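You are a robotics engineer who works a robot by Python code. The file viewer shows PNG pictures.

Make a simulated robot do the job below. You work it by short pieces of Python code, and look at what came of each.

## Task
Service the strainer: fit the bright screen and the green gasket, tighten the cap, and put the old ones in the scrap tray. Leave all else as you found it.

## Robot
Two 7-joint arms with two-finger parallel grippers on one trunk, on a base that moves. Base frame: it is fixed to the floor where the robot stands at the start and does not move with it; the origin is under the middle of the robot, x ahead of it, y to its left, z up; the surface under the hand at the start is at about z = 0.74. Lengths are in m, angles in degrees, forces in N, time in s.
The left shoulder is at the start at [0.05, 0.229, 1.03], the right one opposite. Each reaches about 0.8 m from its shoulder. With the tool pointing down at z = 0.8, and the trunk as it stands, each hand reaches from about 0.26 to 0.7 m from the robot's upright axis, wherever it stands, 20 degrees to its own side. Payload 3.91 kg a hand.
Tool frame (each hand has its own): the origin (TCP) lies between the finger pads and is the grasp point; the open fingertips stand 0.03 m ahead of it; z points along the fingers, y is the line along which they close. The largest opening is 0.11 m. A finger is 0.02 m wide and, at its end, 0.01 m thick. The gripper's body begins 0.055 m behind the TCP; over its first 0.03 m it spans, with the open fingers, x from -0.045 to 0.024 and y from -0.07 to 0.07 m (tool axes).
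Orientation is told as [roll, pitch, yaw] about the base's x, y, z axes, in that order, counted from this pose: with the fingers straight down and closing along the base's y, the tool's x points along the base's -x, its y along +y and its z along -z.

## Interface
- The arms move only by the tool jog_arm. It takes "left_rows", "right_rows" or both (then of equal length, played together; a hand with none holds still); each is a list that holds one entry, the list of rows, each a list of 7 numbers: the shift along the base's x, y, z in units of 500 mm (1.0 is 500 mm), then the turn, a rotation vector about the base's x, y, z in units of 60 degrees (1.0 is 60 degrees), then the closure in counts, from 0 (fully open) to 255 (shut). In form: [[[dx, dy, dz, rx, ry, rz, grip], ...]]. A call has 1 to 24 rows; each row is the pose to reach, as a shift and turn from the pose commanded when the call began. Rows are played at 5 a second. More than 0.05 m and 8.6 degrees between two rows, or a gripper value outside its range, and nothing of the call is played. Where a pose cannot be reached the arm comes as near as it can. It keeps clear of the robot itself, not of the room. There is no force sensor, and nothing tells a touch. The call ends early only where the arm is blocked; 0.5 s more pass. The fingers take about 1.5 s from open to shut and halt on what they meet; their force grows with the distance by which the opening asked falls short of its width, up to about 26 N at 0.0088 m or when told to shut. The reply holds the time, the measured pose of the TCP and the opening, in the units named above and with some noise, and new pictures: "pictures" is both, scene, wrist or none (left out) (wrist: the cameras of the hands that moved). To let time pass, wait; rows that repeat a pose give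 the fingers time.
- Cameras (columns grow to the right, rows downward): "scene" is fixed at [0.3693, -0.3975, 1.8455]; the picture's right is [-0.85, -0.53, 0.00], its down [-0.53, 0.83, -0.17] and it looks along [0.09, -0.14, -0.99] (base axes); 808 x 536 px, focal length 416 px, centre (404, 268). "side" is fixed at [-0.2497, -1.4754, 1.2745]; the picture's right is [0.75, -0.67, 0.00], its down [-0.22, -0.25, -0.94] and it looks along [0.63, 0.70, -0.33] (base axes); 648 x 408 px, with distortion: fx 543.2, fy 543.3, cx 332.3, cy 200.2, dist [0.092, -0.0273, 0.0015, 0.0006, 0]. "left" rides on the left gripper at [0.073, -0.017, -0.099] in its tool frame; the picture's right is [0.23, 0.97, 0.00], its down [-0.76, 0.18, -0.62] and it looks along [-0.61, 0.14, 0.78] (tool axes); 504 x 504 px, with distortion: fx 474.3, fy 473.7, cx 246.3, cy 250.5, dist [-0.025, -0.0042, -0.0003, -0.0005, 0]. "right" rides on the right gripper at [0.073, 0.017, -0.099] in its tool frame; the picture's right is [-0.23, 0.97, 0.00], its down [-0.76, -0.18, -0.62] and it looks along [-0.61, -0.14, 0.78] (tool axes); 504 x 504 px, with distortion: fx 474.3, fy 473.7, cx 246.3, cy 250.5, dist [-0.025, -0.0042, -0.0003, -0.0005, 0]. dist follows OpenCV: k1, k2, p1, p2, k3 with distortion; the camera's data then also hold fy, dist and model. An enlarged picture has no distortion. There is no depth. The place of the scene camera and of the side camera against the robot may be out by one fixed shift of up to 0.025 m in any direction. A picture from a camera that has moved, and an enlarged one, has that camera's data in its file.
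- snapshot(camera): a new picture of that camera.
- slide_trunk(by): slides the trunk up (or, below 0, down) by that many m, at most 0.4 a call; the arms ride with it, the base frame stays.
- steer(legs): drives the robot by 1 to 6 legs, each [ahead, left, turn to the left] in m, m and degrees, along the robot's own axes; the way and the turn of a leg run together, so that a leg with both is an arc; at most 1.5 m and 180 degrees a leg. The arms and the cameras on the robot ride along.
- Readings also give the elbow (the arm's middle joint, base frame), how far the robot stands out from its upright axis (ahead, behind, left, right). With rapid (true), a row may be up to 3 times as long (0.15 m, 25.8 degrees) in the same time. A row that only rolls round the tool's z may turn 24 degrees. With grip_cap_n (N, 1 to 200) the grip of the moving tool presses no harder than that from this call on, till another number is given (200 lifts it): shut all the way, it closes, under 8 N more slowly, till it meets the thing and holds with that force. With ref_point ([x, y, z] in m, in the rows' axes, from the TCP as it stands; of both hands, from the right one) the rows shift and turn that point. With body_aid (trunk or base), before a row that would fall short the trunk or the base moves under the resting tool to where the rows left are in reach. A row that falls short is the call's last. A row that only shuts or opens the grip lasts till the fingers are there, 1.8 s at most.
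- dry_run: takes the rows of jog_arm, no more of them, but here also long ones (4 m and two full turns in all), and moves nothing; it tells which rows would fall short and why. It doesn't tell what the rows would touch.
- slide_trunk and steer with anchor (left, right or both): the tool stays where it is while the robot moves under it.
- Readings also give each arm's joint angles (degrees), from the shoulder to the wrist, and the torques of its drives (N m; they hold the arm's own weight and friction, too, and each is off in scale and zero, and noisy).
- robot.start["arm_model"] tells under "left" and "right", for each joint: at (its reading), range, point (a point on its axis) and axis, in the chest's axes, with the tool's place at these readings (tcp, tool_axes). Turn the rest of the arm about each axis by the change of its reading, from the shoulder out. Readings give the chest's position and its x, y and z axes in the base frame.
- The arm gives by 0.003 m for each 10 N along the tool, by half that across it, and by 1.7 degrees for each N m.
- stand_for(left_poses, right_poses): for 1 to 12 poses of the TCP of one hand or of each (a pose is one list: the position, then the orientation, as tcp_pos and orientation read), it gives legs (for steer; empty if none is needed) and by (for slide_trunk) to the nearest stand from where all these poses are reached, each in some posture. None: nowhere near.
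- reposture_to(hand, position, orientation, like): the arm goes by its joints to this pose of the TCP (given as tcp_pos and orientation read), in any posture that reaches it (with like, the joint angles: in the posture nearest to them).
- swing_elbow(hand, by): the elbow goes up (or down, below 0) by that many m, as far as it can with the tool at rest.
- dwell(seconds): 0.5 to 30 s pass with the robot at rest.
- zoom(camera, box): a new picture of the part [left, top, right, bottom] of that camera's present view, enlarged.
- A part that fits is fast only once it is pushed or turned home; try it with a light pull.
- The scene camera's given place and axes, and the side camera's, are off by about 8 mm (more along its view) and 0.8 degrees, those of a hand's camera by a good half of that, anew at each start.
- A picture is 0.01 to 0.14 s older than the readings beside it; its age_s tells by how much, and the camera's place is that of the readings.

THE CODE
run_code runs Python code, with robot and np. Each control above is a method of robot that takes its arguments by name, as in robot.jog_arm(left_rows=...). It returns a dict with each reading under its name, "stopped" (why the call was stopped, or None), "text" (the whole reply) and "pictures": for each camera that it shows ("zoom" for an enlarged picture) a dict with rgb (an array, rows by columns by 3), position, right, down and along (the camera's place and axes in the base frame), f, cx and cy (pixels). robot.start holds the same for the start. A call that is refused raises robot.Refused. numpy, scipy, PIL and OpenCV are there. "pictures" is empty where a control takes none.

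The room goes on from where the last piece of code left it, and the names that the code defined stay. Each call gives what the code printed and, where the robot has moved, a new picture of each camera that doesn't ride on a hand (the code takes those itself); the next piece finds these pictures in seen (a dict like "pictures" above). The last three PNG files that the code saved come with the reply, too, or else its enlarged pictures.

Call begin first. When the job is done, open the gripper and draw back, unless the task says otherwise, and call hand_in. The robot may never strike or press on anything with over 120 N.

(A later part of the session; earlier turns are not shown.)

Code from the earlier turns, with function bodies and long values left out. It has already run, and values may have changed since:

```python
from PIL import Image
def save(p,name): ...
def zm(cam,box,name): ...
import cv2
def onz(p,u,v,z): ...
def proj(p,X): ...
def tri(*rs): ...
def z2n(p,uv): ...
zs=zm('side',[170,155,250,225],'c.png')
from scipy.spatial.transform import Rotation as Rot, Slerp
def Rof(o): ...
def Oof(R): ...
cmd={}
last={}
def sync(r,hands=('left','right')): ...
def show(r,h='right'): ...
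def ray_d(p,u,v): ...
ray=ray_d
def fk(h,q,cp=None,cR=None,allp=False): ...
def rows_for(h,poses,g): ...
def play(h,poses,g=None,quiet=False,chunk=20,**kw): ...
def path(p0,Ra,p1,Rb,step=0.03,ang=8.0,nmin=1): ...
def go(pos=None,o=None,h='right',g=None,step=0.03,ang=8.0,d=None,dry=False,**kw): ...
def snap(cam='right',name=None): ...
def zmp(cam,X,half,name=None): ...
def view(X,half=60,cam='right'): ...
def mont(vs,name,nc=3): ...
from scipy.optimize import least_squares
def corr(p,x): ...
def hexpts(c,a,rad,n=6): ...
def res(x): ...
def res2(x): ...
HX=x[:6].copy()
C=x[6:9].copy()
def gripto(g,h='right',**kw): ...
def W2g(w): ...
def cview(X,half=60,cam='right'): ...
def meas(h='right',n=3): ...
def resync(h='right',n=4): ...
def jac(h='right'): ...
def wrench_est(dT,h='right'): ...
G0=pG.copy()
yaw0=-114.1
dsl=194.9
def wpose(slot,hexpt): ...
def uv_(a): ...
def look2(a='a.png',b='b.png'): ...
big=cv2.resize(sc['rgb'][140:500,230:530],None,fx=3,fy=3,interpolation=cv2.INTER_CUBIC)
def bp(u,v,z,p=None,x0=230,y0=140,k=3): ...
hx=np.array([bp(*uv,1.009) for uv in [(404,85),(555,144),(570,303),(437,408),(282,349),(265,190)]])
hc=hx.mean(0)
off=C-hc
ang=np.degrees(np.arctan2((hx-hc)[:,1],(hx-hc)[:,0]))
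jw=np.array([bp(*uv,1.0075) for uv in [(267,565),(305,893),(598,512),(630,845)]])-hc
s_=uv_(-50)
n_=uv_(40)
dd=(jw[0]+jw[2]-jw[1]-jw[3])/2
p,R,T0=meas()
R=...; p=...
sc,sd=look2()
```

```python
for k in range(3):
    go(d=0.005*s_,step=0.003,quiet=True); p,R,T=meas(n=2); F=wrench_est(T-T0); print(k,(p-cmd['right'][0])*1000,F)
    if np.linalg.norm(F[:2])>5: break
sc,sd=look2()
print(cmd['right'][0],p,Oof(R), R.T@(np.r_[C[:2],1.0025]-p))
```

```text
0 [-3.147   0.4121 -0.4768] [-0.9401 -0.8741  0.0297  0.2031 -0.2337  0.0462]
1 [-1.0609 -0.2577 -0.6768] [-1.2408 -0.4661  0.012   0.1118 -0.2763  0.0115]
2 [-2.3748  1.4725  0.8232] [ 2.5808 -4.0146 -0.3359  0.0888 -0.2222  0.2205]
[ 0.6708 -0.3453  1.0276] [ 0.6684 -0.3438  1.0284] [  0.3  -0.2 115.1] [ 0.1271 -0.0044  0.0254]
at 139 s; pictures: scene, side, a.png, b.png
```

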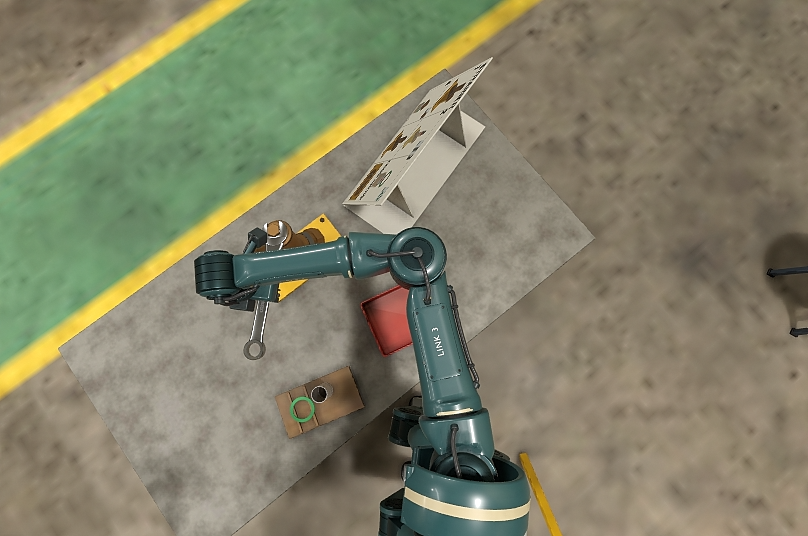

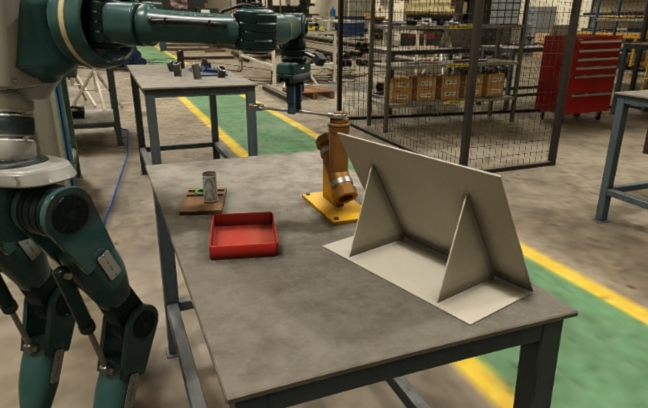

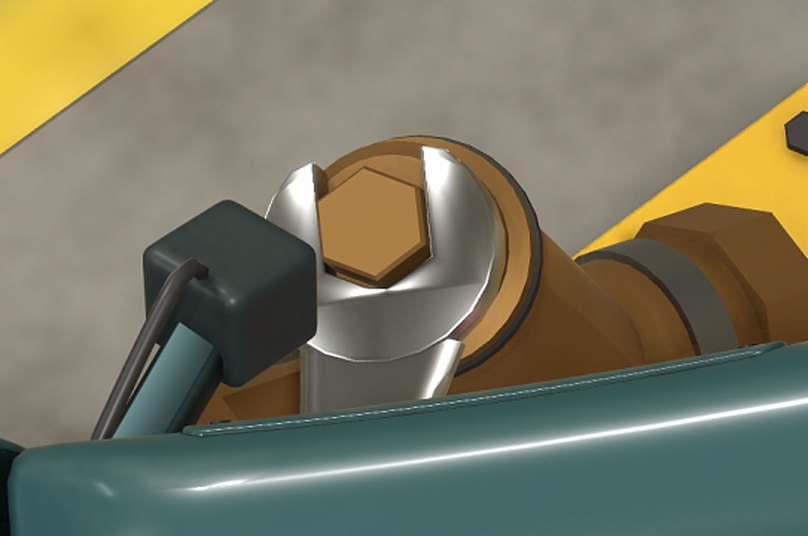

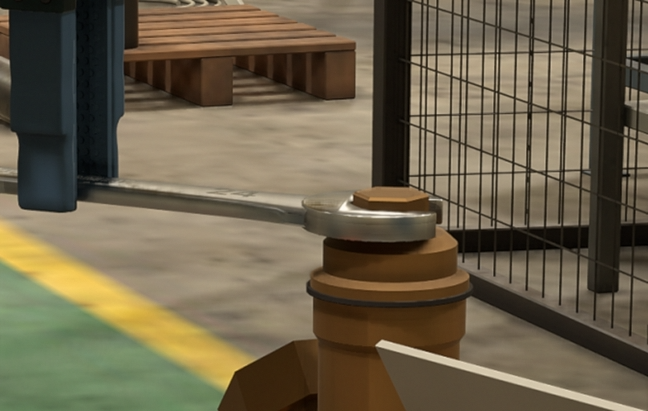

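```python
piv=C+np.array([0.0018,-0.0002,0])
def arc(da,dz=0,step=3.0,h='right',center=None,**kw):
    c=piv if center is None else center
    p0,Ra=cmd[h]; n=max(1,int(np.ceil(abs(da)/step))); ps=[]
    for k in range(1,n+1):
        Rz=Rot.from_euler('z',da*k/n,degrees=True).as_matrix()
        p=np.r_[c[:2],0]+Rz@(p0-np.r_[c[:2],0]); p[2]+=dz*k/n
        ps.append((p,Rz@Ra))
    return play(h,ps,**kw)
def report(tag,T0,n=2):
    p,R,T=meas(n=n); F=wrench_est(T-T0)
    rel=p-np.r_[C[:2],p[2]]; rad=rel/np.linalg.norm(rel); tan=np.cross([0,0,1],rad)
    Mz=np.cross(rel,F[:3])[2]+F[5]
    print(tag,'yawc %.1f yaw %.1f'%(Oof(cmd['right'][1])[2],Oof(R)[2]),'err',np.round((p-cmd['right'][0])*1000,1),'Frad %.1f Ftan %.1f Fz %.1f Mz7 %.2f  Mtot %.2f'%(F[:3]@rad,F[:3]@tan,F[2],F[5],Mz),'w',last['right_width'])
    return Mz,F
go(d=-0.0005*s_,quiet=True)
for k in range(6):
    arc(2.5,quiet=True); Mz,F=report(k,T0)
    if abs(Mz)>5: break
sc,sd=look2(); snap('right','c.png');
```

```text
0 yawc 117.6 yaw 117.2 err [-1.8  2.8  0. ] Frad -2.5 Ftan 3.1 Fz -0.5 Mz7 0.28  Mtot 0.68 w 0.0247
1 yawc 120.1 yaw 119.9 err [-2.1  2.7  0.5] Frad -3.4 Ftan 4.6 Fz -2.0 Mz7 0.16  Mtot 0.75 w 0.0247
2 yawc 122.6 yaw 122.2 err [-0.6  2.2  1.3] Frad -1.6 Ftan 5.4 Fz -0.7 Mz7 0.20  Mtot 0.90 w 0.0247
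3 yawc 125.1 yaw 124.9 err [-1.3  2.   0.3] Frad -2.2 Ftan 6.1 Fz -0.5 Mz7 0.05  Mtot 0.83 w 0.0247
4 yawc 127.6 yaw 127.2 err [-0.8  2.5 -0.8] Frad -1.1 Ftan 6.5 Fz -0.9 Mz7 0.12  Mtot 0.95 w 0.0247
5 yawc 130.1 yaw 129.9 err [-1.4  2.2  0.5] Frad -2.1 Ftan 5.6 Fz -2.1 Mz7 0.06  Mtot 0.78 w 0.0247
at 148 s; pictures: scene, side, a.png, b.png, c.png
```

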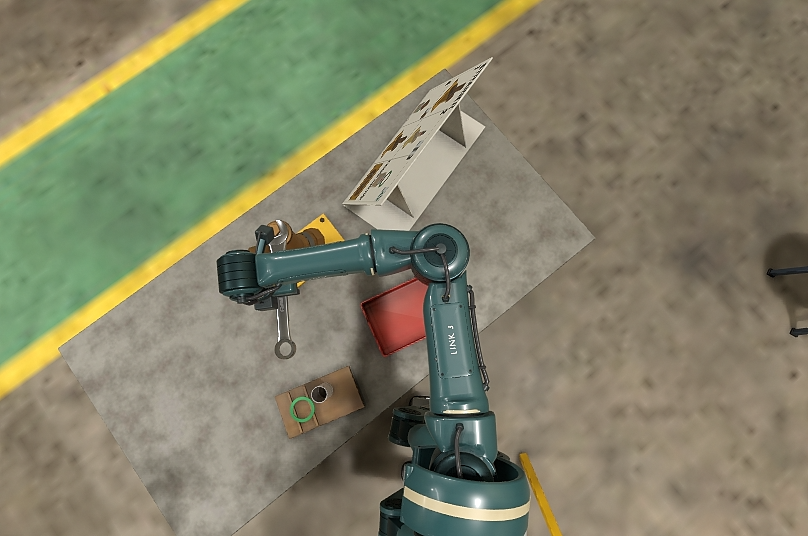

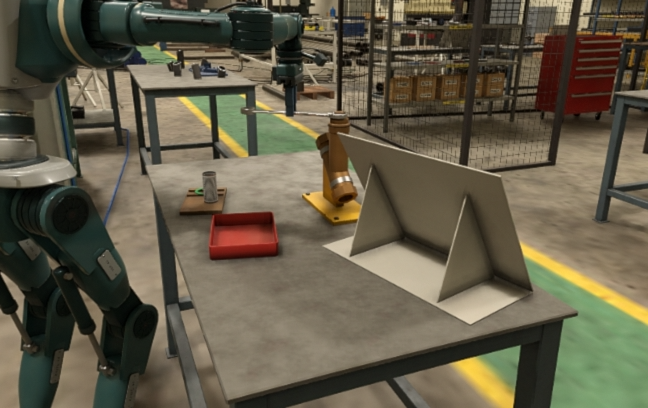

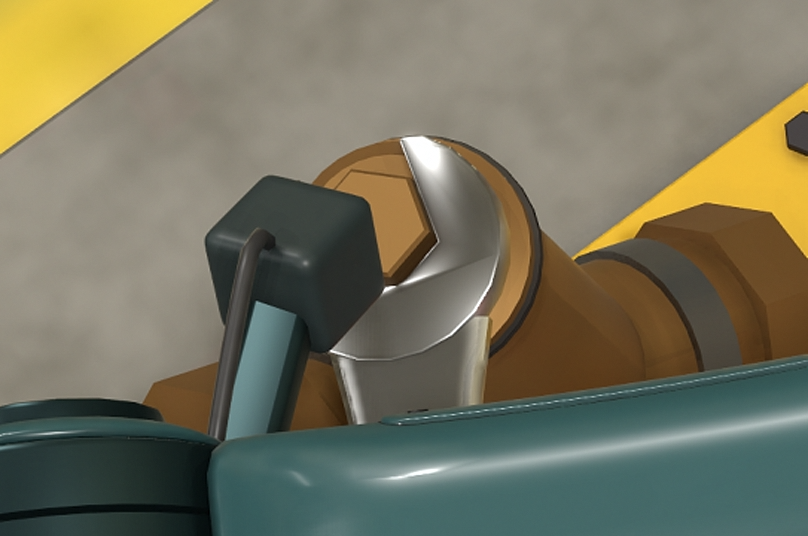

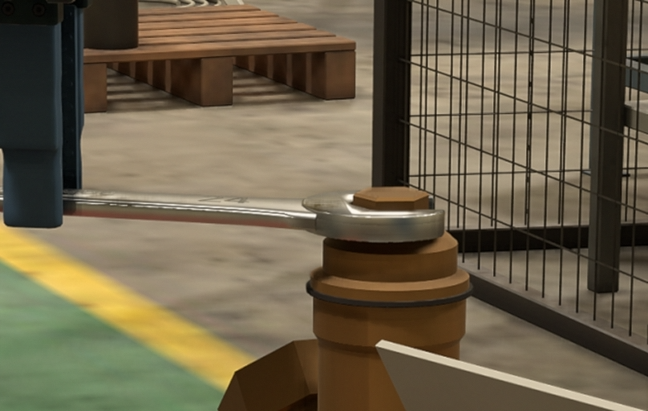

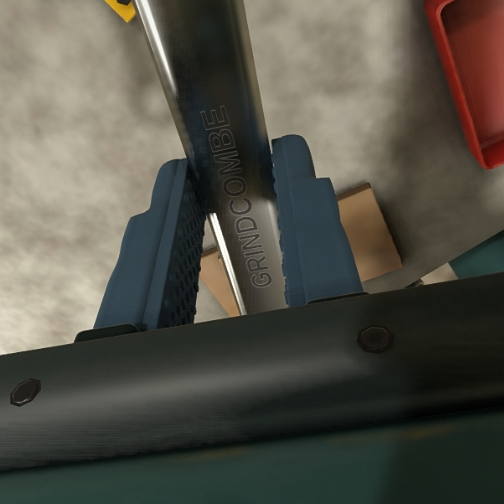

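```python
for k in range(9):
    arc(7.5,dz=0.00006,step=2.5,quiet=True); Mz,F=report(k,T0)
    if abs(Mz)>4 or np.linalg.norm(F[:3])>25: break
sc,sd=look2(); snap('right','c.png');
```

```text
0 yawc 137.6 yaw 137.4 err [-1.3  1.   0.8] Frad -1.6 Ftan 4.7 Fz -1.9 Mz7 0.11  Mtot 0.71 w 0.0247
1 yawc 145.1 yaw 145.1 err [-3.3  0.6  0.9] Frad -0.8 Ftan 4.7 Fz -1.6 Mz7 0.07  Mtot 0.67 w 0.0247
2 yawc 152.6 yaw 152.4 err [-2.1  2.7  0.8] Frad -1.0 Ftan 4.4 Fz -2.1 Mz7 -0.00  Mtot 0.56 w 0.0247
3 yawc 160.1 yaw 159.9 err [-2.2  1.6 -0.1] Frad -0.9 Ftan 3.2 Fz -2.6 Mz7 -0.01  Mtot 0.40 w 0.0247
4 yawc 167.6 yaw 167.6 err [-2.4  0.4  0. ] Frad -2.2 Ftan 3.1 Fz -3.4 Mz7 0.09  Mtot 0.48 w 0.0247
5 yawc 175.1 yaw 174.9 err [-3.2  0.8  0.4] Frad 0.4 Ftan 3.0 Fz -3.2 Mz7 0.06  Mtot 0.44 w 0.0247
6 yawc -177.4 yaw -177.4 err [-2.8  0.7  0.1] Frad 0.6 Ftan 2.4 Fz -3.5 Mz7 0.06  Mtot 0.36 w 0.0247
7 yawc -169.9 yaw -169.9 err [-1.9  0.3  0.3] Frad 0.2 Ftan 2.0 Fz -3.4 Mz7 -0.01  Mtot 0.25 w 0.0247
8 yawc -162.4 yaw -162.4 err [-3.9 -0.9  0.5] Frad 2.0 Ftan 1.8 Fz -2.7 Mz7 -0.09  Mtot 0.15 w 0.0247
at 166 s; pictures: scene, side, a.png, b.png, c.png
```

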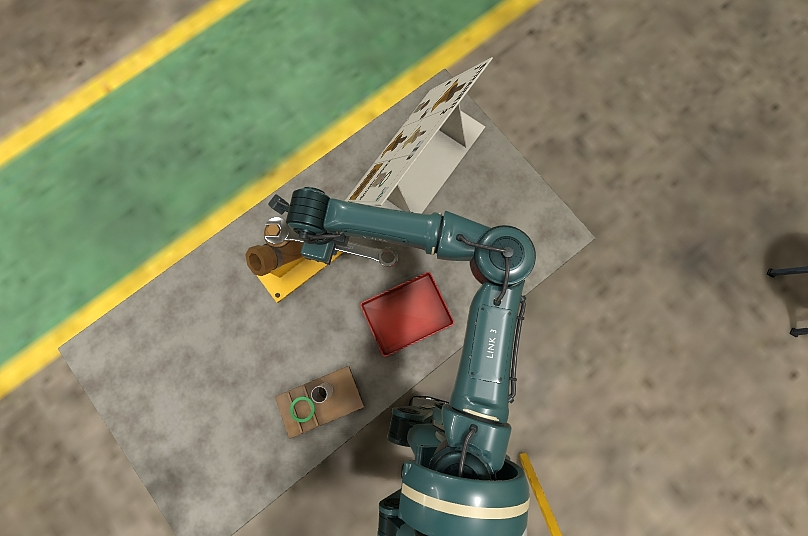

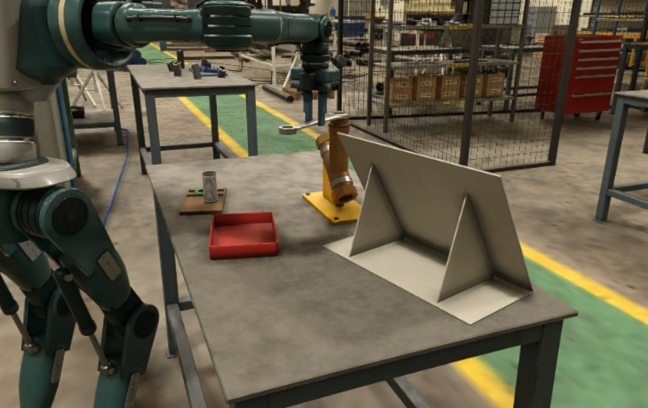

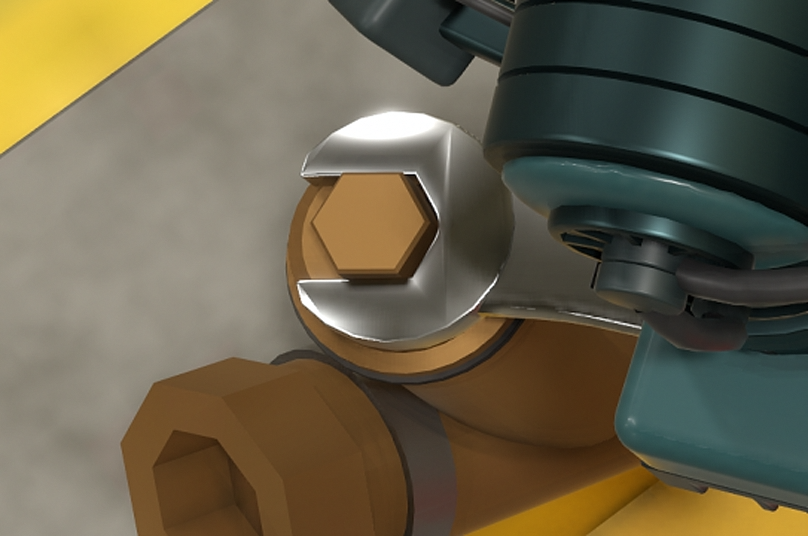

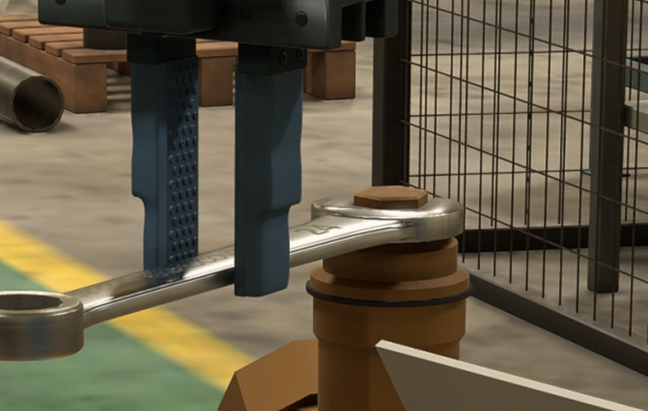

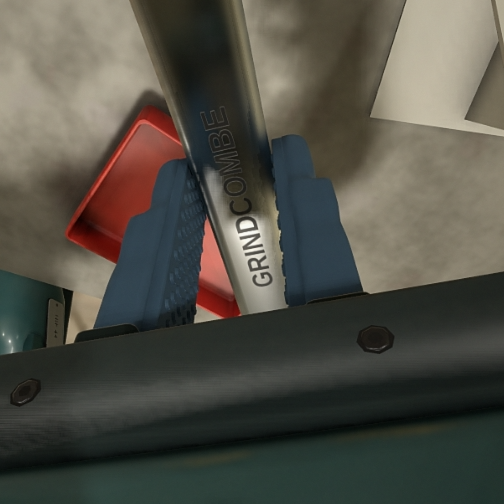

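```python
arc(-0.8,quiet=True)
slot=Oof(cmd['right'][1])[2]+dsl; print(slot)
go(d=-0.04*uv_(slot),step=0.005,quiet=True); report('out',T0,1)
go(d=[0,0,0.09],step=0.02,quiet=True)
go([0.46,-0.46,1.12],-150,step=0.025,ang=6,quiet=True)
go([0.38,-0.58,1.12],yaw0,step=0.025,ang=6,quiet=True)
go([0.355,-0.70,0.95],step=0.025,quiet=True)
go([G0[0]+0.002,G0[1],0.80],step=0.025)
snap('right','a.png');
```

```text
31.69999999999999
out yawc -163.2 yaw -163.0 err [-0.3  0.5  0.2] Frad 2.9 Ftan 2.1 Fz -3.0 Mz7 0.01  Mtot 0.35 w 0.0247
t 178.4 right [0.3539, -0.7669, 0.799] [-0.1, 0.1, -114.3] w 0.0243 q [114.7, 133.2, -130.3, 63.1, -96.1, 63.6, -103.3] tau [-4.77, -6.52, 4.65, -0.19, 0.11, -0.22, -0.06] stopped None
at 178 s; pictures: scene, side, a.png
```

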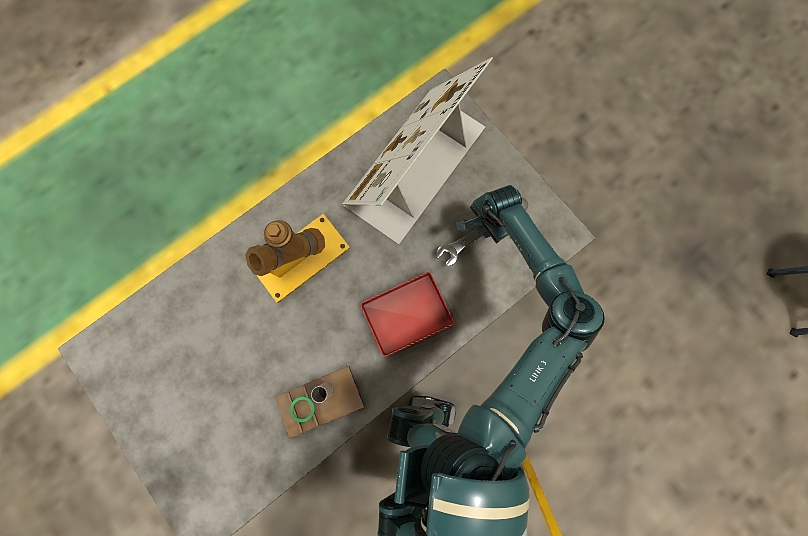

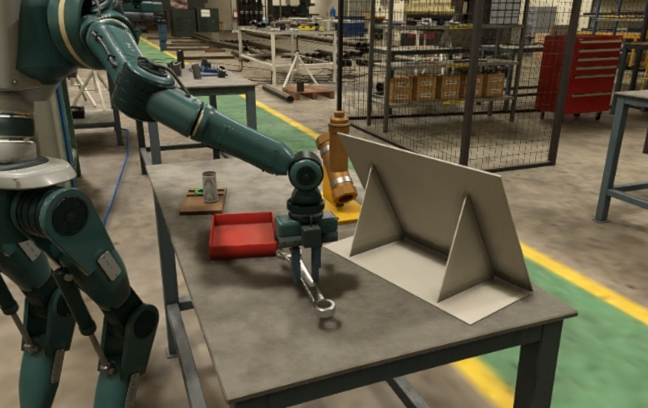

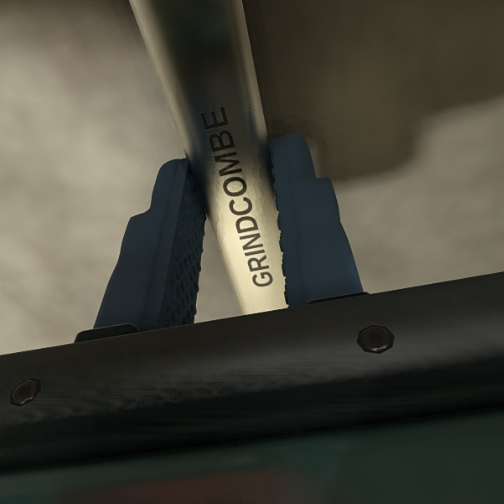

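```python
go([G0[0]+0.002,G0[1],0.778],step=0.01,quiet=True)
go([G0[0]+0.002,G0[1],0.7712],step=0.003); 
gripto(W2g(0.05),quiet=True)
Gw=cmd['right'][0].copy()
go(d=[0,0,0.05],step=0.015,quiet=True); wchk=snap('right','a.png')
go([0.37,-0.66,0.95],quiet=True)
gripto(0,quiet=True)
r=robot.slide_trunk(by=0.04); last.update(r); print(resync())
go([0.42,-0.45,1.0],-90,quiet=True)
ftray=corr(snap('right'),HX)
r=go([0.47,-0.21,0.98],-90); print(r['right_elbow'])
meas(n=1); fb1=corr(snap('right'),HX)
mont([wchk,ftray,fb1],'a.png',3)
```

```text
t 180.2 right [0.354, -0.767, 0.7719] [-0.1, 0.1, -114.3] w 0.0243 q [119.8, 132.5, -135.5, 57.9, -96.2, 61.1, -105.5] tau [-4.96, -8.13, 4.48, -0.13, 0.12, -0.17, -0.07] stopped None
(array([ 0.3698, -0.6577,  0.9892]), array([  -0.1  ,   -0.125, -114.375]))
t 193.0 right [0.4691, -0.2082, 0.9812] [0.2, -0.2, -90.3] w 0.1101 q [82.8, 69.4, -102.8, 132.2, -105.5, 77.5, 0.1] tau [8.05, 1.7, 3.72, 1.29, -0.11, -0.26, -0.05] stopped None
[0.449, -0.4992, 1.242]
at 193 s; pictures: scene, side, a.png
```

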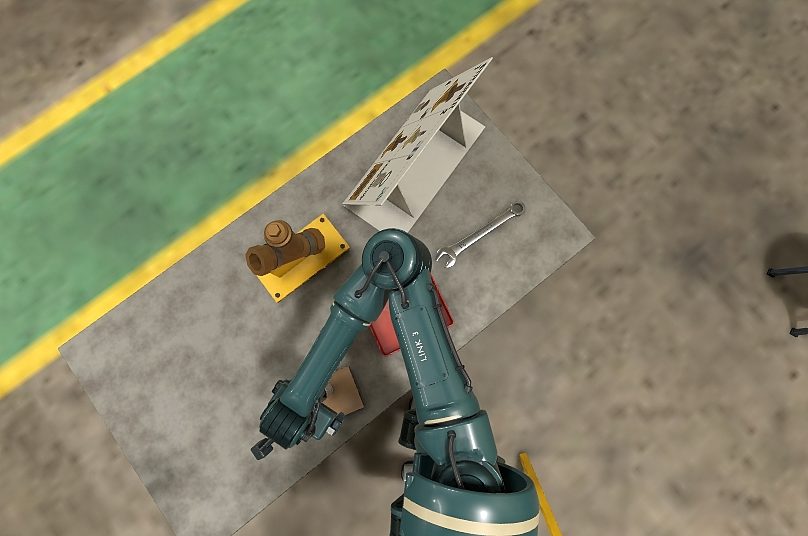

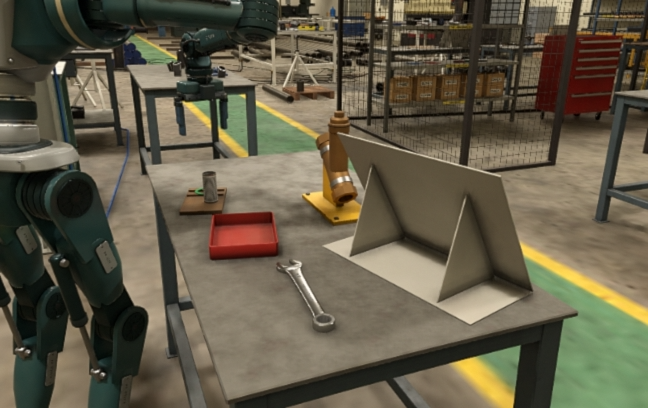

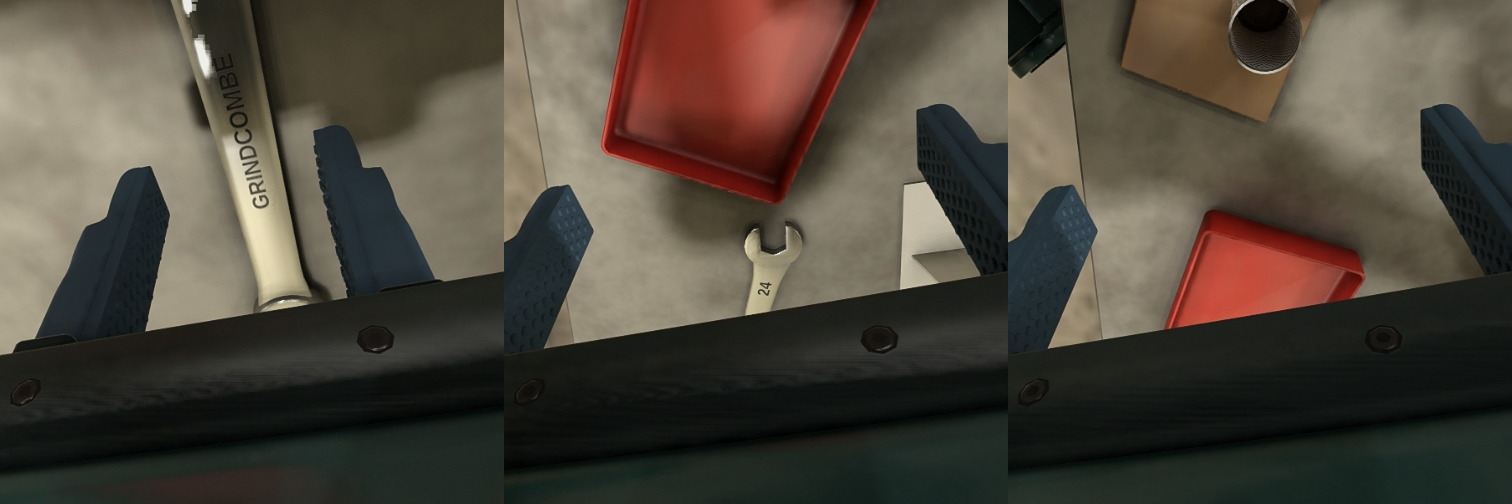

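```python
Sn=np.array([0.47,-0.2,0.835]); Gn=np.array([0.50,-0.13,0.762])
vs=[];vg=[]
for pos,yaw in [([0.485,-0.16,0.93],-90),([0.48,-0.175,0.93],-20),([0.48,-0.175,0.93],-200)]:
    go(pos,None,quiet=True)
    if abs(((Oof(cmd['right'][1])[2]-yaw)+180)%360-180)>170: go(None,-110,ang=15,quiet=True)
    r=go(None,yaw,ang=15); meas(n=1)
    vs.append(cview(Sn,100)); vg.append(cview(Gn,100))
mont(vs+vg,'a.png',3)
```

```text
t 194.8 right [0.4843, -0.1616, 0.9313] [0.3, -0.1, -90.1] w 0.1101 q [79.3, 56.6, -106.4, 121.8, -109.4, 72.0, 4.4] tau [10.73, 1.84, 4.52, 1.81, -0.08, -0.19, -0.01] stopped None
t 197.4 right [0.4799, -0.1751, 0.931] [0.1, 0.1, -19.7] w 0.1101 q [83.4, 58.8, -112.0, 123.6, -109.0, 69.3, -66.3] tau [9.98, 0.74, 4.11, 1.16, -0.05, -0.23, -0.02] stopped None
t 201.7 right [0.4799, -0.1752, 0.9309] [0.1, 0.0, 160.1] w 0.1101 q [69.7, 60.4, -96.5, 123.4, -112.2, 75.9, 111.3] tau [9.22, 2.89, 3.97, 1.64, -0.12, -0.24, -0.03] stopped None
at 202 s; pictures: scene, side, a.png
```

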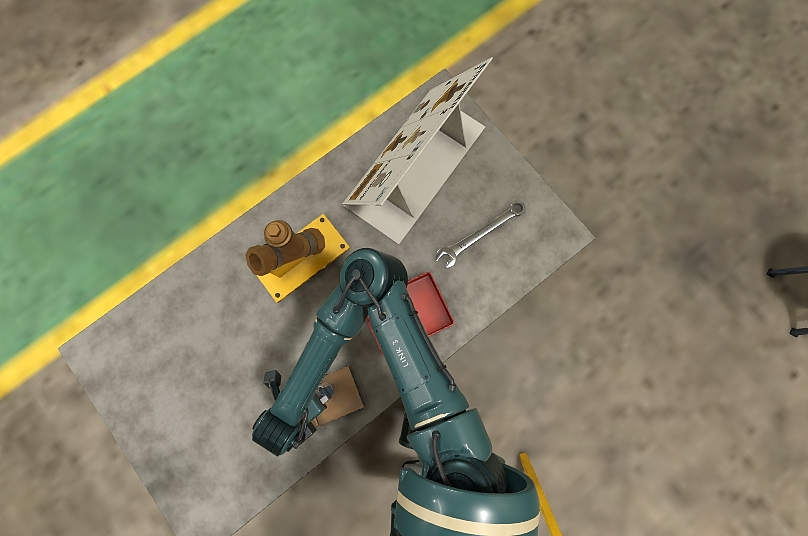

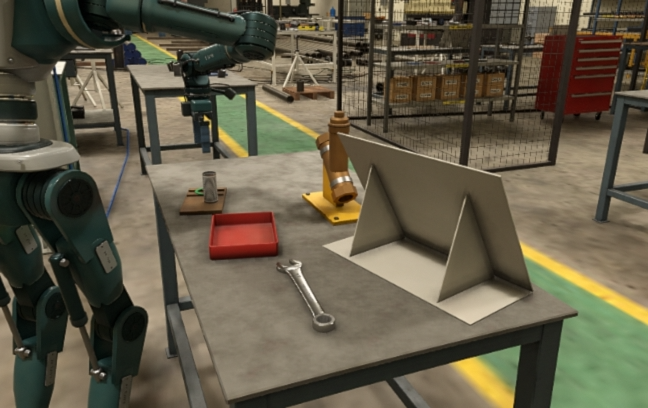

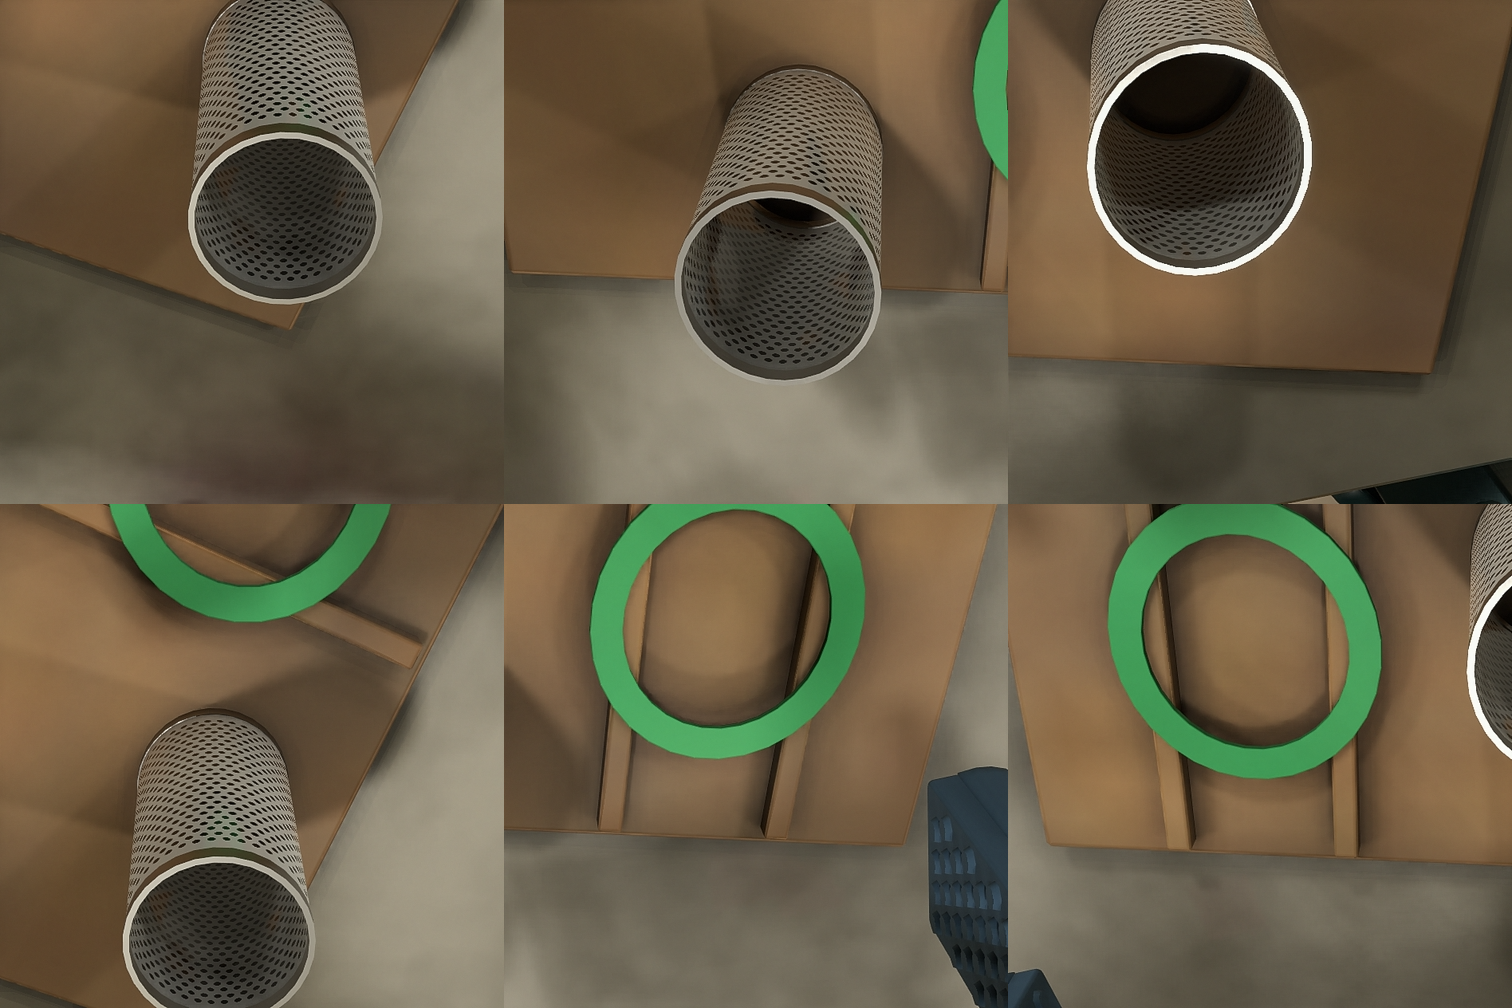

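```python
def fitcirc(obs,c0,r0,fixz=None,fixr=None):
    def f(x):
        out=[]
        z=x[2] if fixz is None else fixz; rr=x[3] if fixr is None else fixr
        for p,pts in obs:
            e=[np.linalg.norm((onz(p,u,v,z)-x[:3])[:2])-rr for u,v in pts]
            out+=list(np.array(e)/np.sqrt(len(pts)))
        return np.array(out)*1000
    s=least_squares(f,np.r_[c0,r0],x_scale=0.001,loss='soft_l1',f_scale=0.3)
    if fixz is not None: s.x[2]=fixz
    if fixr is not None: s.x[3]=fixr
    return s.x,np.sqrt(2*s.cost/len(obs))
obs=[(vs[0],[(189,218),(382,218),(285,132),(283,304)]),(vs[1],[(171,288),(377,288),(276,191),(274,385)]),(vs[2],[(80,165),(304,155),(197,44),(187,276)])]
xs,e=fitcirc(obs,Sn,0.018); print('screen top',xs,e); Sn=xs[:3].copy(); rS=xs[3]
def greenmask(p):
    im=p['rgb'].astype(int); return ((im[...,1]-im[...,0]>35)&(im[...,1]-im[...,2]>25)).astype(np.uint8)
def green_edges(p,c0,rmid,z):
    m=greenmask(p); cs,_=cv2.findContours(m,cv2.RETR_LIST,cv2.CHAIN_APPROX_NONE)
    pts=np.vstack([c[:,0] for c in cs if len(c)>60]); H_,W_=m.shape
    pts=pts[(pts[:,0]>2)&(pts[:,0]<W_-3)&(pts[:,1]>2)&(pts[:,1]<H_-3)][::6]
    rr=np.array([np.linalg.norm((onz(p,u,v,z)-c0)[:2]) for u,v in pts])
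    return pts[rr>rmid],pts[rr<rmid]
c0=tri(ray(vg[1],223,118),ray(vg[2],237,134))[0]; print(c0)
eo=[green_edges(p,c0,0.026,c0[2]) for p in vg]
print('gasket outer',fitcirc([(p,e[0]) for p,e in zip(vg,eo)],c0,0.03)); print('inner',fitcirc([(p,e[1]) for p,e in zip(vg,eo)],c0,0.023))
print('board',tri(ray(vg[1],401,340),ray(zs,419,190)))
print('rails',[onz(vg[1],*uv,0.757) for uv in [(96,322),(117,324),(262,329),(280,333),(125,10),(350,5)]])
```

```text
screen top [ 0.4805 -0.1998  0.8328  0.0191] 0.31987535719925375
[ 0.5052 -0.1323  0.759 ]
gasket outer (array([ 0.5042, -0.132 ,  0.7617,  0.0303]), np.float64(0.5027544852976187))
inner (array([ 0.5043, -0.132 ,  0.7615,  0.023 ]), np.float64(0.4729585686540396))
board (array([ 0.5545, -0.1165,  0.7796]), [0.0106, 0.0106])
rails [array([ 0.5326, -0.1815,  0.757 ]), array([ 0.536 , -0.1773,  0.757 ]), array([ 0.5574, -0.1471,  0.757 ]), array([ 0.5609, -0.1437,  0.757 ]), array([ 0.4743, -0.1401,  0.757 ]), array([ 0.5   , -0.0991,  0.757 ])]
at 202 s; pictures: none, as the robot has not moved
```

```python
Gn=np.array([0.5042,-0.132,0.7615])
go([0.50,-0.22,1.09],quiet=True)
go([C[0],C[1],1.09],-269,ang=6); 
print(resync())
hv=cview(C,70); save(hv,'a.png')
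im=hv['rgb'].copy()
for X in hexpts(C+[0,0,0.0006],np.radians(31),0.0132):
    u,v=proj(hv,X); cv2.circle(im,(int(round(u)),int(round(v))),2,(0,255,255),-1)
Image.fromarray(im).save('a.png')
```

```text
t 207.0 right [0.7264, -0.4576, 1.0907] [0.2, 0.0, 91.0] w 0.1101 q [84.1, 74.0, -78.8, 64.5, -93.8, 94.5, 104.2] tau [9.7, 2.49, 4.45, 0.2, -0.14, -0.23, 0.04] stopped None
(array([ 0.7264, -0.4576,  1.0904]), array([ 0.2,  0.2, 91.2]))
at 209 s; pictures: scene, side, a.png
```

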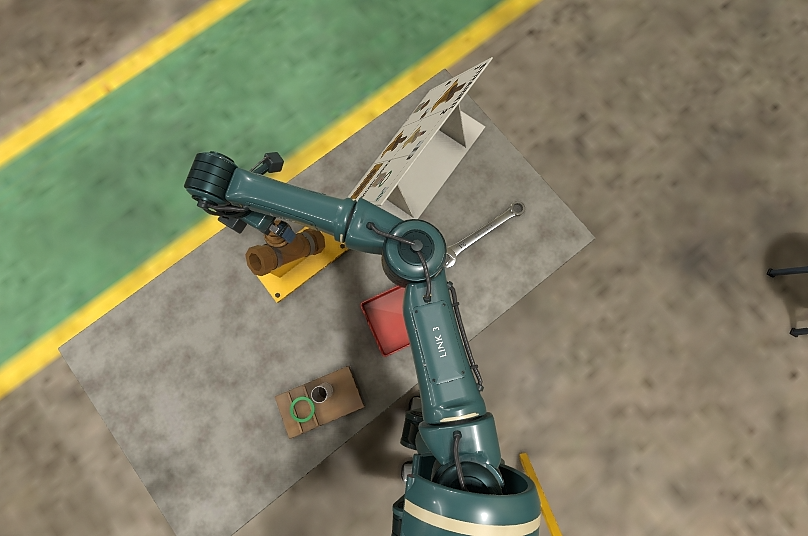

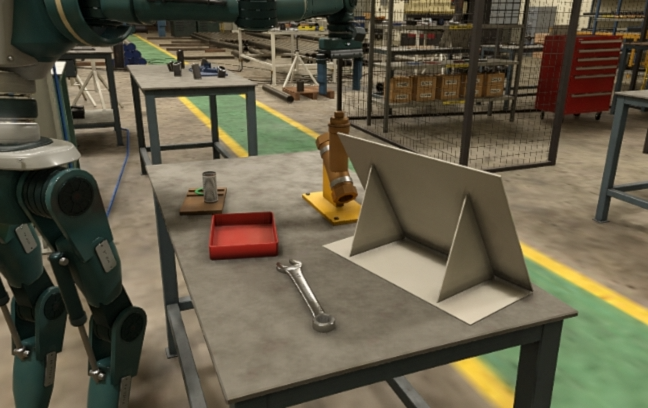

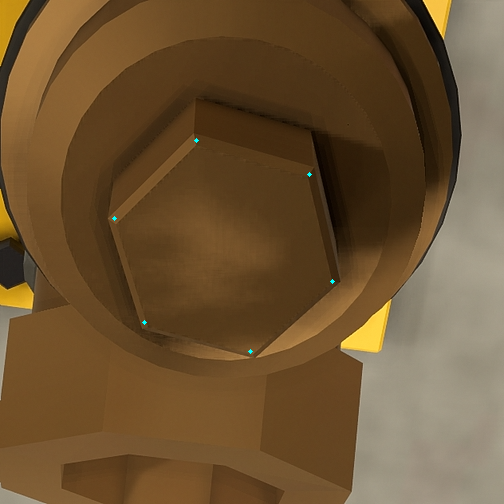

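```python
gripto(W2g(0.045),quiet=True)
go([C[0],C[1],1.029],-269,step=0.015,quiet=True)
p,R,T0=meas(); print(p)
gripto(255)
def spin(da,dz=0,step=10,**kw):
    p0,Ra=cmd['right']; n=max(1,int(np.ceil(abs(da)/step)))
    ps=[(p0+np.array([0,0,dz*k/n]),Rot.from_euler('z',da*k/n,degrees=True).as_matrix()@Ra) for k in range(1,n+1)]
    return play('right',ps,**kw)
def rep2(tag,T0,n=2):
    p,R,T=meas(n=n); F=wrench_est(T-T0)
    print(tag,'yawc %.1f yaw %.1f'%(Oof(cmd['right'][1])[2],Oof(R)[2]),'p',p,'err',np.round((p-cmd['right'][0])*1000,1),'F',np.round(F[:3],1),'t7 %.2f'%(T[6]),'w',last['right_width'],'q7',last['right_joint angles'][6])
    return p,F,T
def sidez(): 
    return robot.zoom(camera='side',box=[305,98,375,142])['pictures']['zoom']
ims=[sidez()]
for k in range(4):
    spin(60,0.0006,quiet=True); rep2(k,T0); ims.append(sidez())
    if last['right_width']>0.025: break
mont(ims,'a.png',3)
```

```text
[ 0.7249 -0.4576  1.0295]
t 213.9 right [0.7263, -0.4572, 1.031] [-0.3, -0.2, 91.3] w 0.0238 q [76.4, 74.0, -80.4, 64.7, -91.8, 84.9, 104.4] tau [9.94, 3.44, 4.19, 0.13, 0.06, 0.36, 0.05] stopped None
0 yawc 151.0 yaw 151.0 p [ 0.7265 -0.4573  1.0314] err [ 0.4 -0.3  1.8] F [-1.8 -1.2 -0.3] t7 -0.11 w 0.0238 q7 44.2
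1 yawc -149.0 yaw -149.1 p [ 0.7255 -0.4576  1.0301] err [-0.6 -0.6 -0.1] F [-6.7 -0.3  0.1] t7 -0.04 w 0.0238 q7 -15.7
2 yawc -89.0 yaw -89.0 p [ 0.7255 -0.4575  1.0305] err [-0.6 -0.5 -0.3] F [-5.7 -0.2  1.7] t7 -0.05 w 0.0238 q7 -75.5
3 yawc -29.0 yaw -28.6 p [ 0.7263 -0.458   1.0314] err [ 0.2 -1.   0. ] F [-6.5 -1.2  1.8] t7 -0.07 w 0.0238 q7 -135.6
at 224 s; pictures: scene, side, a.png
```

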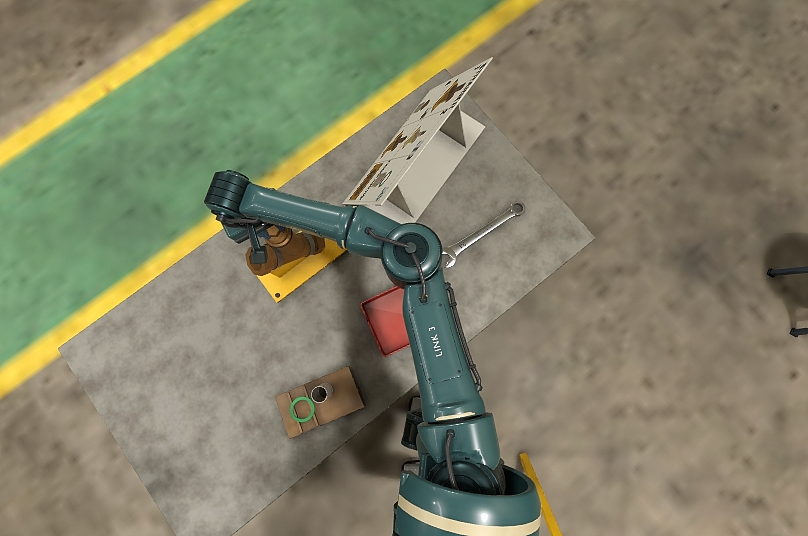

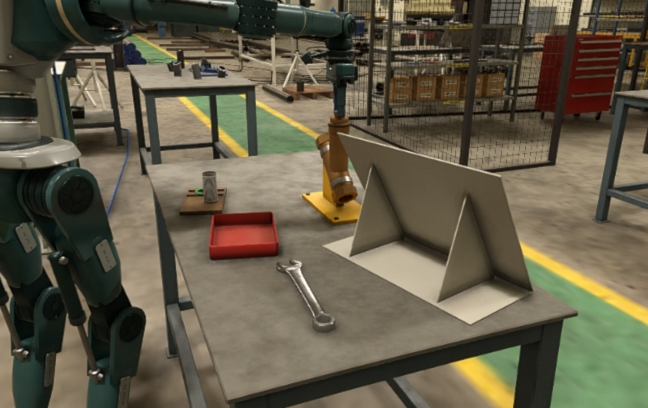

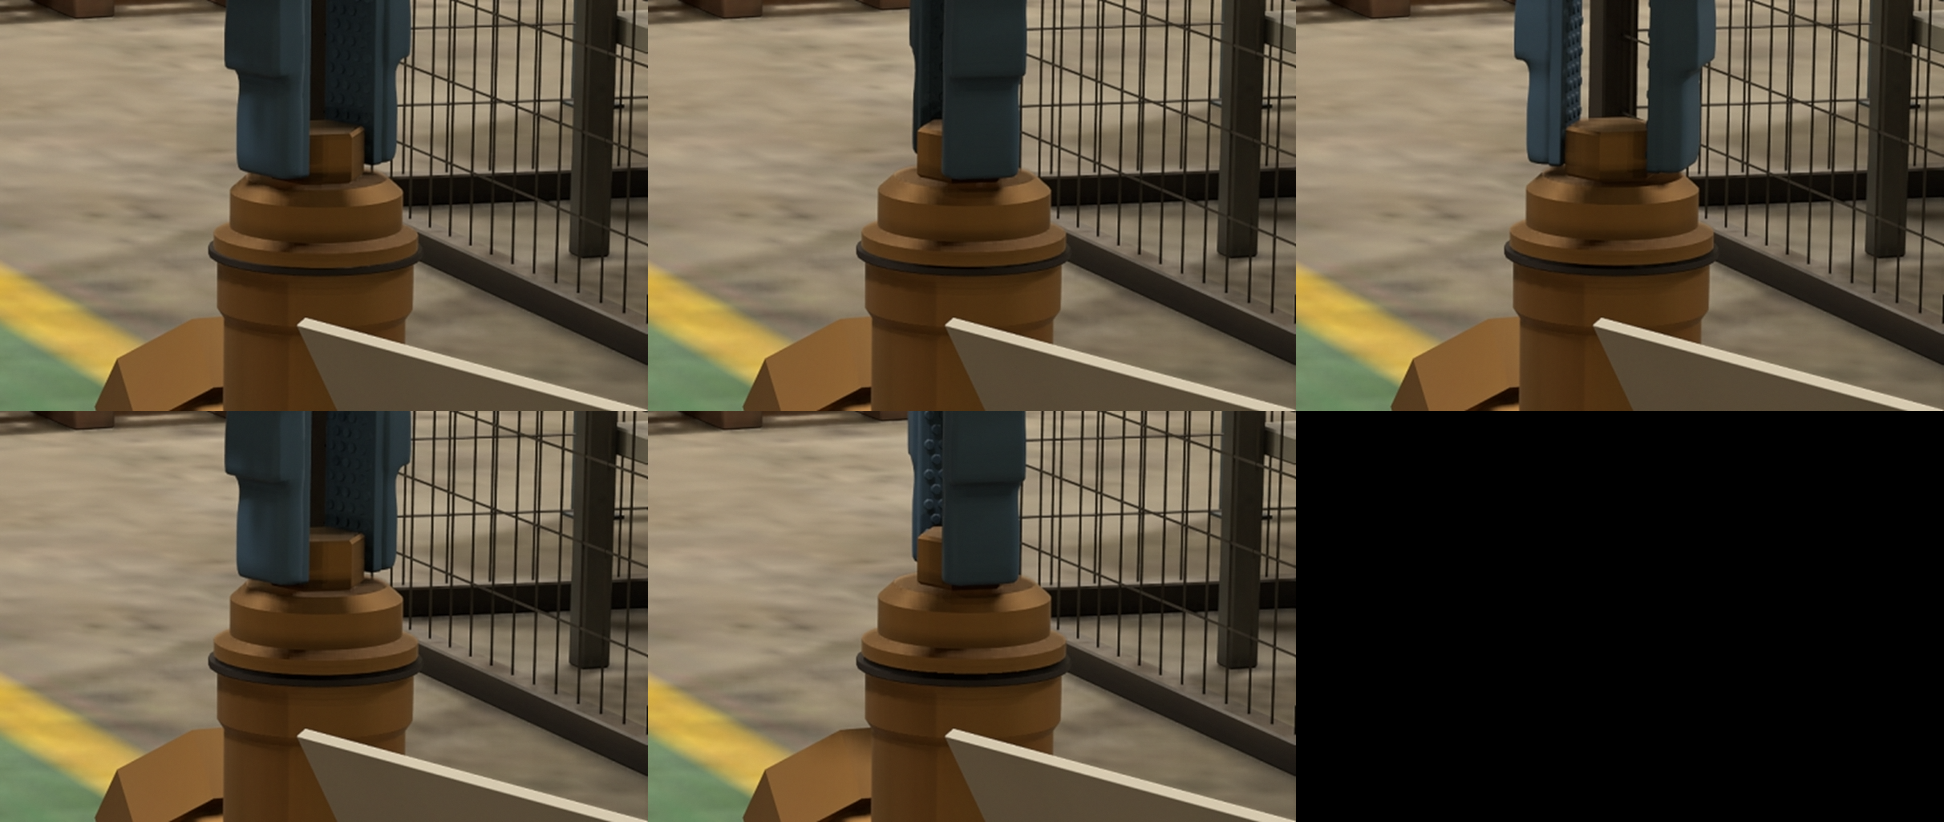

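```python
turned=321
p,R,T1=meas(n=2)
a=sidez()
go(d=[0,0,0.003],quiet=True); rep2('pull',T1); b=sidez()
mont([a,b],'a.png',2)
```

```text
pull yawc -29.0 yaw -28.6 p [ 0.7263 -0.458   1.0314] err [ 0.2 -1.  -3. ] F [ 3.1 -0.6  5.2] t7 -0.06 w 0.0238 q7 -135.5
at 227 s; pictures: scene, side, a.png
```

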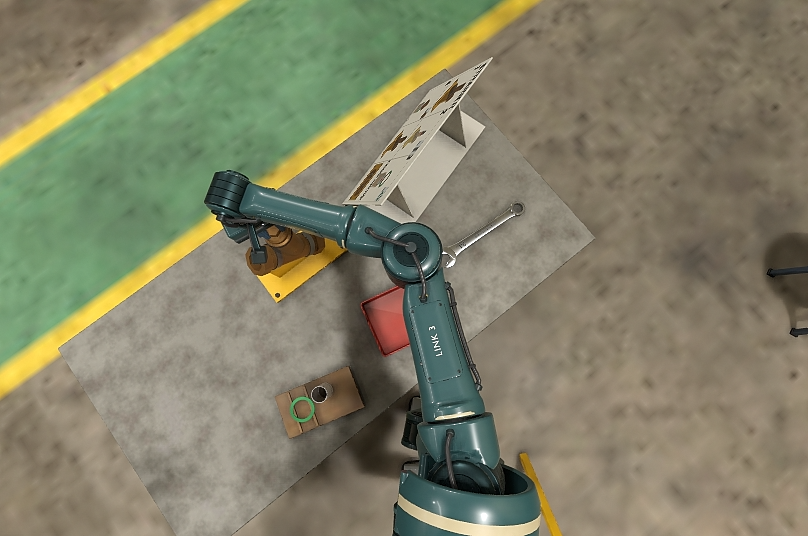

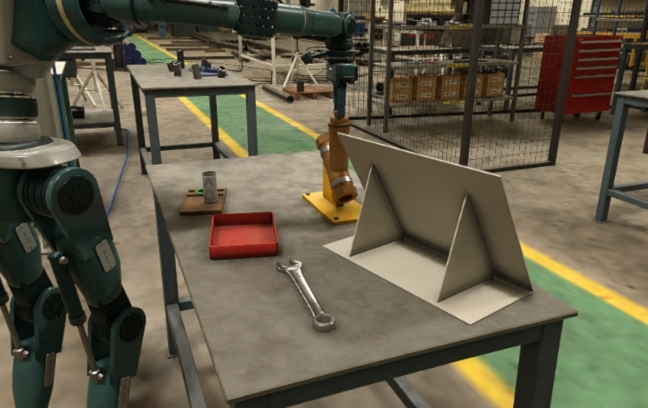

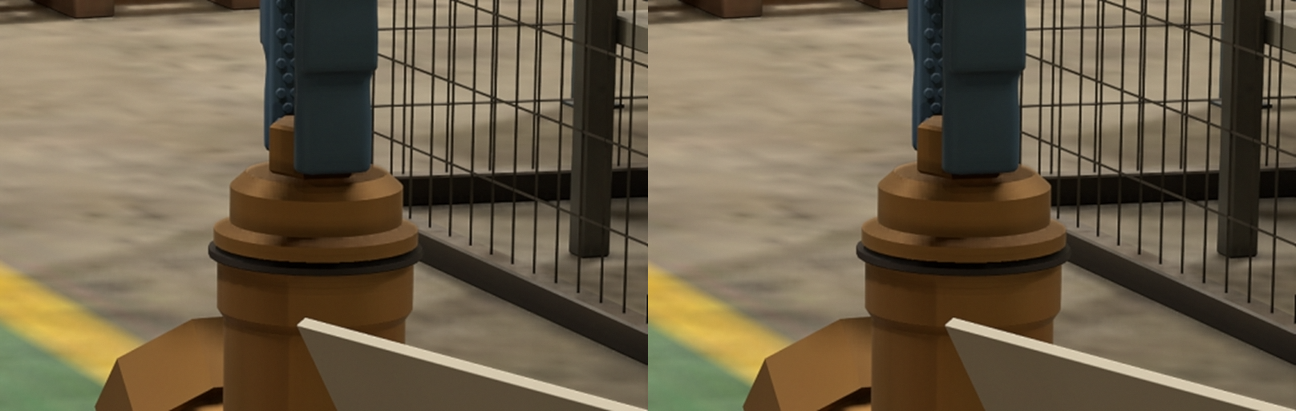

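```python
def regrip(da,z):
    gripto(W2g(0.042),quiet=True)
    go([C[0],C[1],z+0.003],quiet=True)
    spin(da,0,step=20,quiet=True)
    go([C[0],C[1],z],quiet=True)
    p,R,T=meas(n=2); gripto(255,quiet=True); return p,T
go(d=[0,0,-0.003],quiet=True)
p0,T0=regrip(-240,1.0305); print(p0,last['right_width'])
go(d=[0,0,0.002],quiet=True)
pz,_,_=rep2('start',T0); ims=[sidez()]
for k in range(8):
    spin(30,0.00021,quiet=True); turned+=30; p,F,T=rep2(turned,T0); 
    if k%2: ims.append(sidez())
mont(ims,'a.png',3)
```

```text
[ 0.7251 -0.4578  1.032 ] 0.0234
start yawc 91.0 yaw 91.1 p [ 0.7256 -0.4578  1.0321] err [-0.5 -0.8 -0.4] F [-1.2 -1.6  4.2] t7 0.01 w 0.0234 q7 104.5
351 yawc 121.0 yaw 120.9 p [ 0.7271 -0.4578  1.0315] err [ 1.  -0.8 -1.2] F [-3.  -0.7  3.6] t7 -0.08 w 0.0234 q7 74.6
381 yawc 151.0 yaw 150.8 p [ 0.7274 -0.4575  1.0317] err [ 1.3 -0.5 -1.2] F [-5.5 -1.8  3.2] t7 -0.06 w 0.0234 q7 44.5
411 yawc -179.0 yaw -179.0 p [ 0.7268 -0.4565  1.0333] err [0.7 0.5 0.2] F [-6.  -2.5  3.7] t7 -0.07 w 0.0234 q7 14.3
441 yawc -149.0 yaw -149.2 p [ 0.7267 -0.4561  1.0335] err [0.6 0.9 0.2] F [-7.6 -2.5  3.7] t7 -0.08 w 0.0234 q7 -15.6
471 yawc -119.0 yaw -119.0 p [ 0.7261 -0.4571  1.0334] err [-0.  -0.1 -0.2] F [-8.5 -2.7  3.8] t7 -0.06 w 0.0234 q7 -45.6
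501 yawc -89.0 yaw -89.1 p [ 0.7258 -0.457   1.0336] err [-0.3  0.  -0.2] F [-5.9 -2.9  4.3] t7 -0.05 w 0.0234 q7 -75.3
531 yawc -59.0 yaw -58.8 p [ 0.7262 -0.4557  1.0322] err [ 0.1  1.3 -1.8] F [-4.2 -3.8  4.3] t7 -0.07 w 0.0234 q7 -105.7
561 yawc -29.0 yaw -28.8 p [ 0.726  -0.4559  1.0324] err [-0.1  1.1 -1.8] F [-4.2 -3.7  4. ] t7 -0.07 w 0.0234 q7 -135.6
at 251 s; pictures: scene, side, a.png
```

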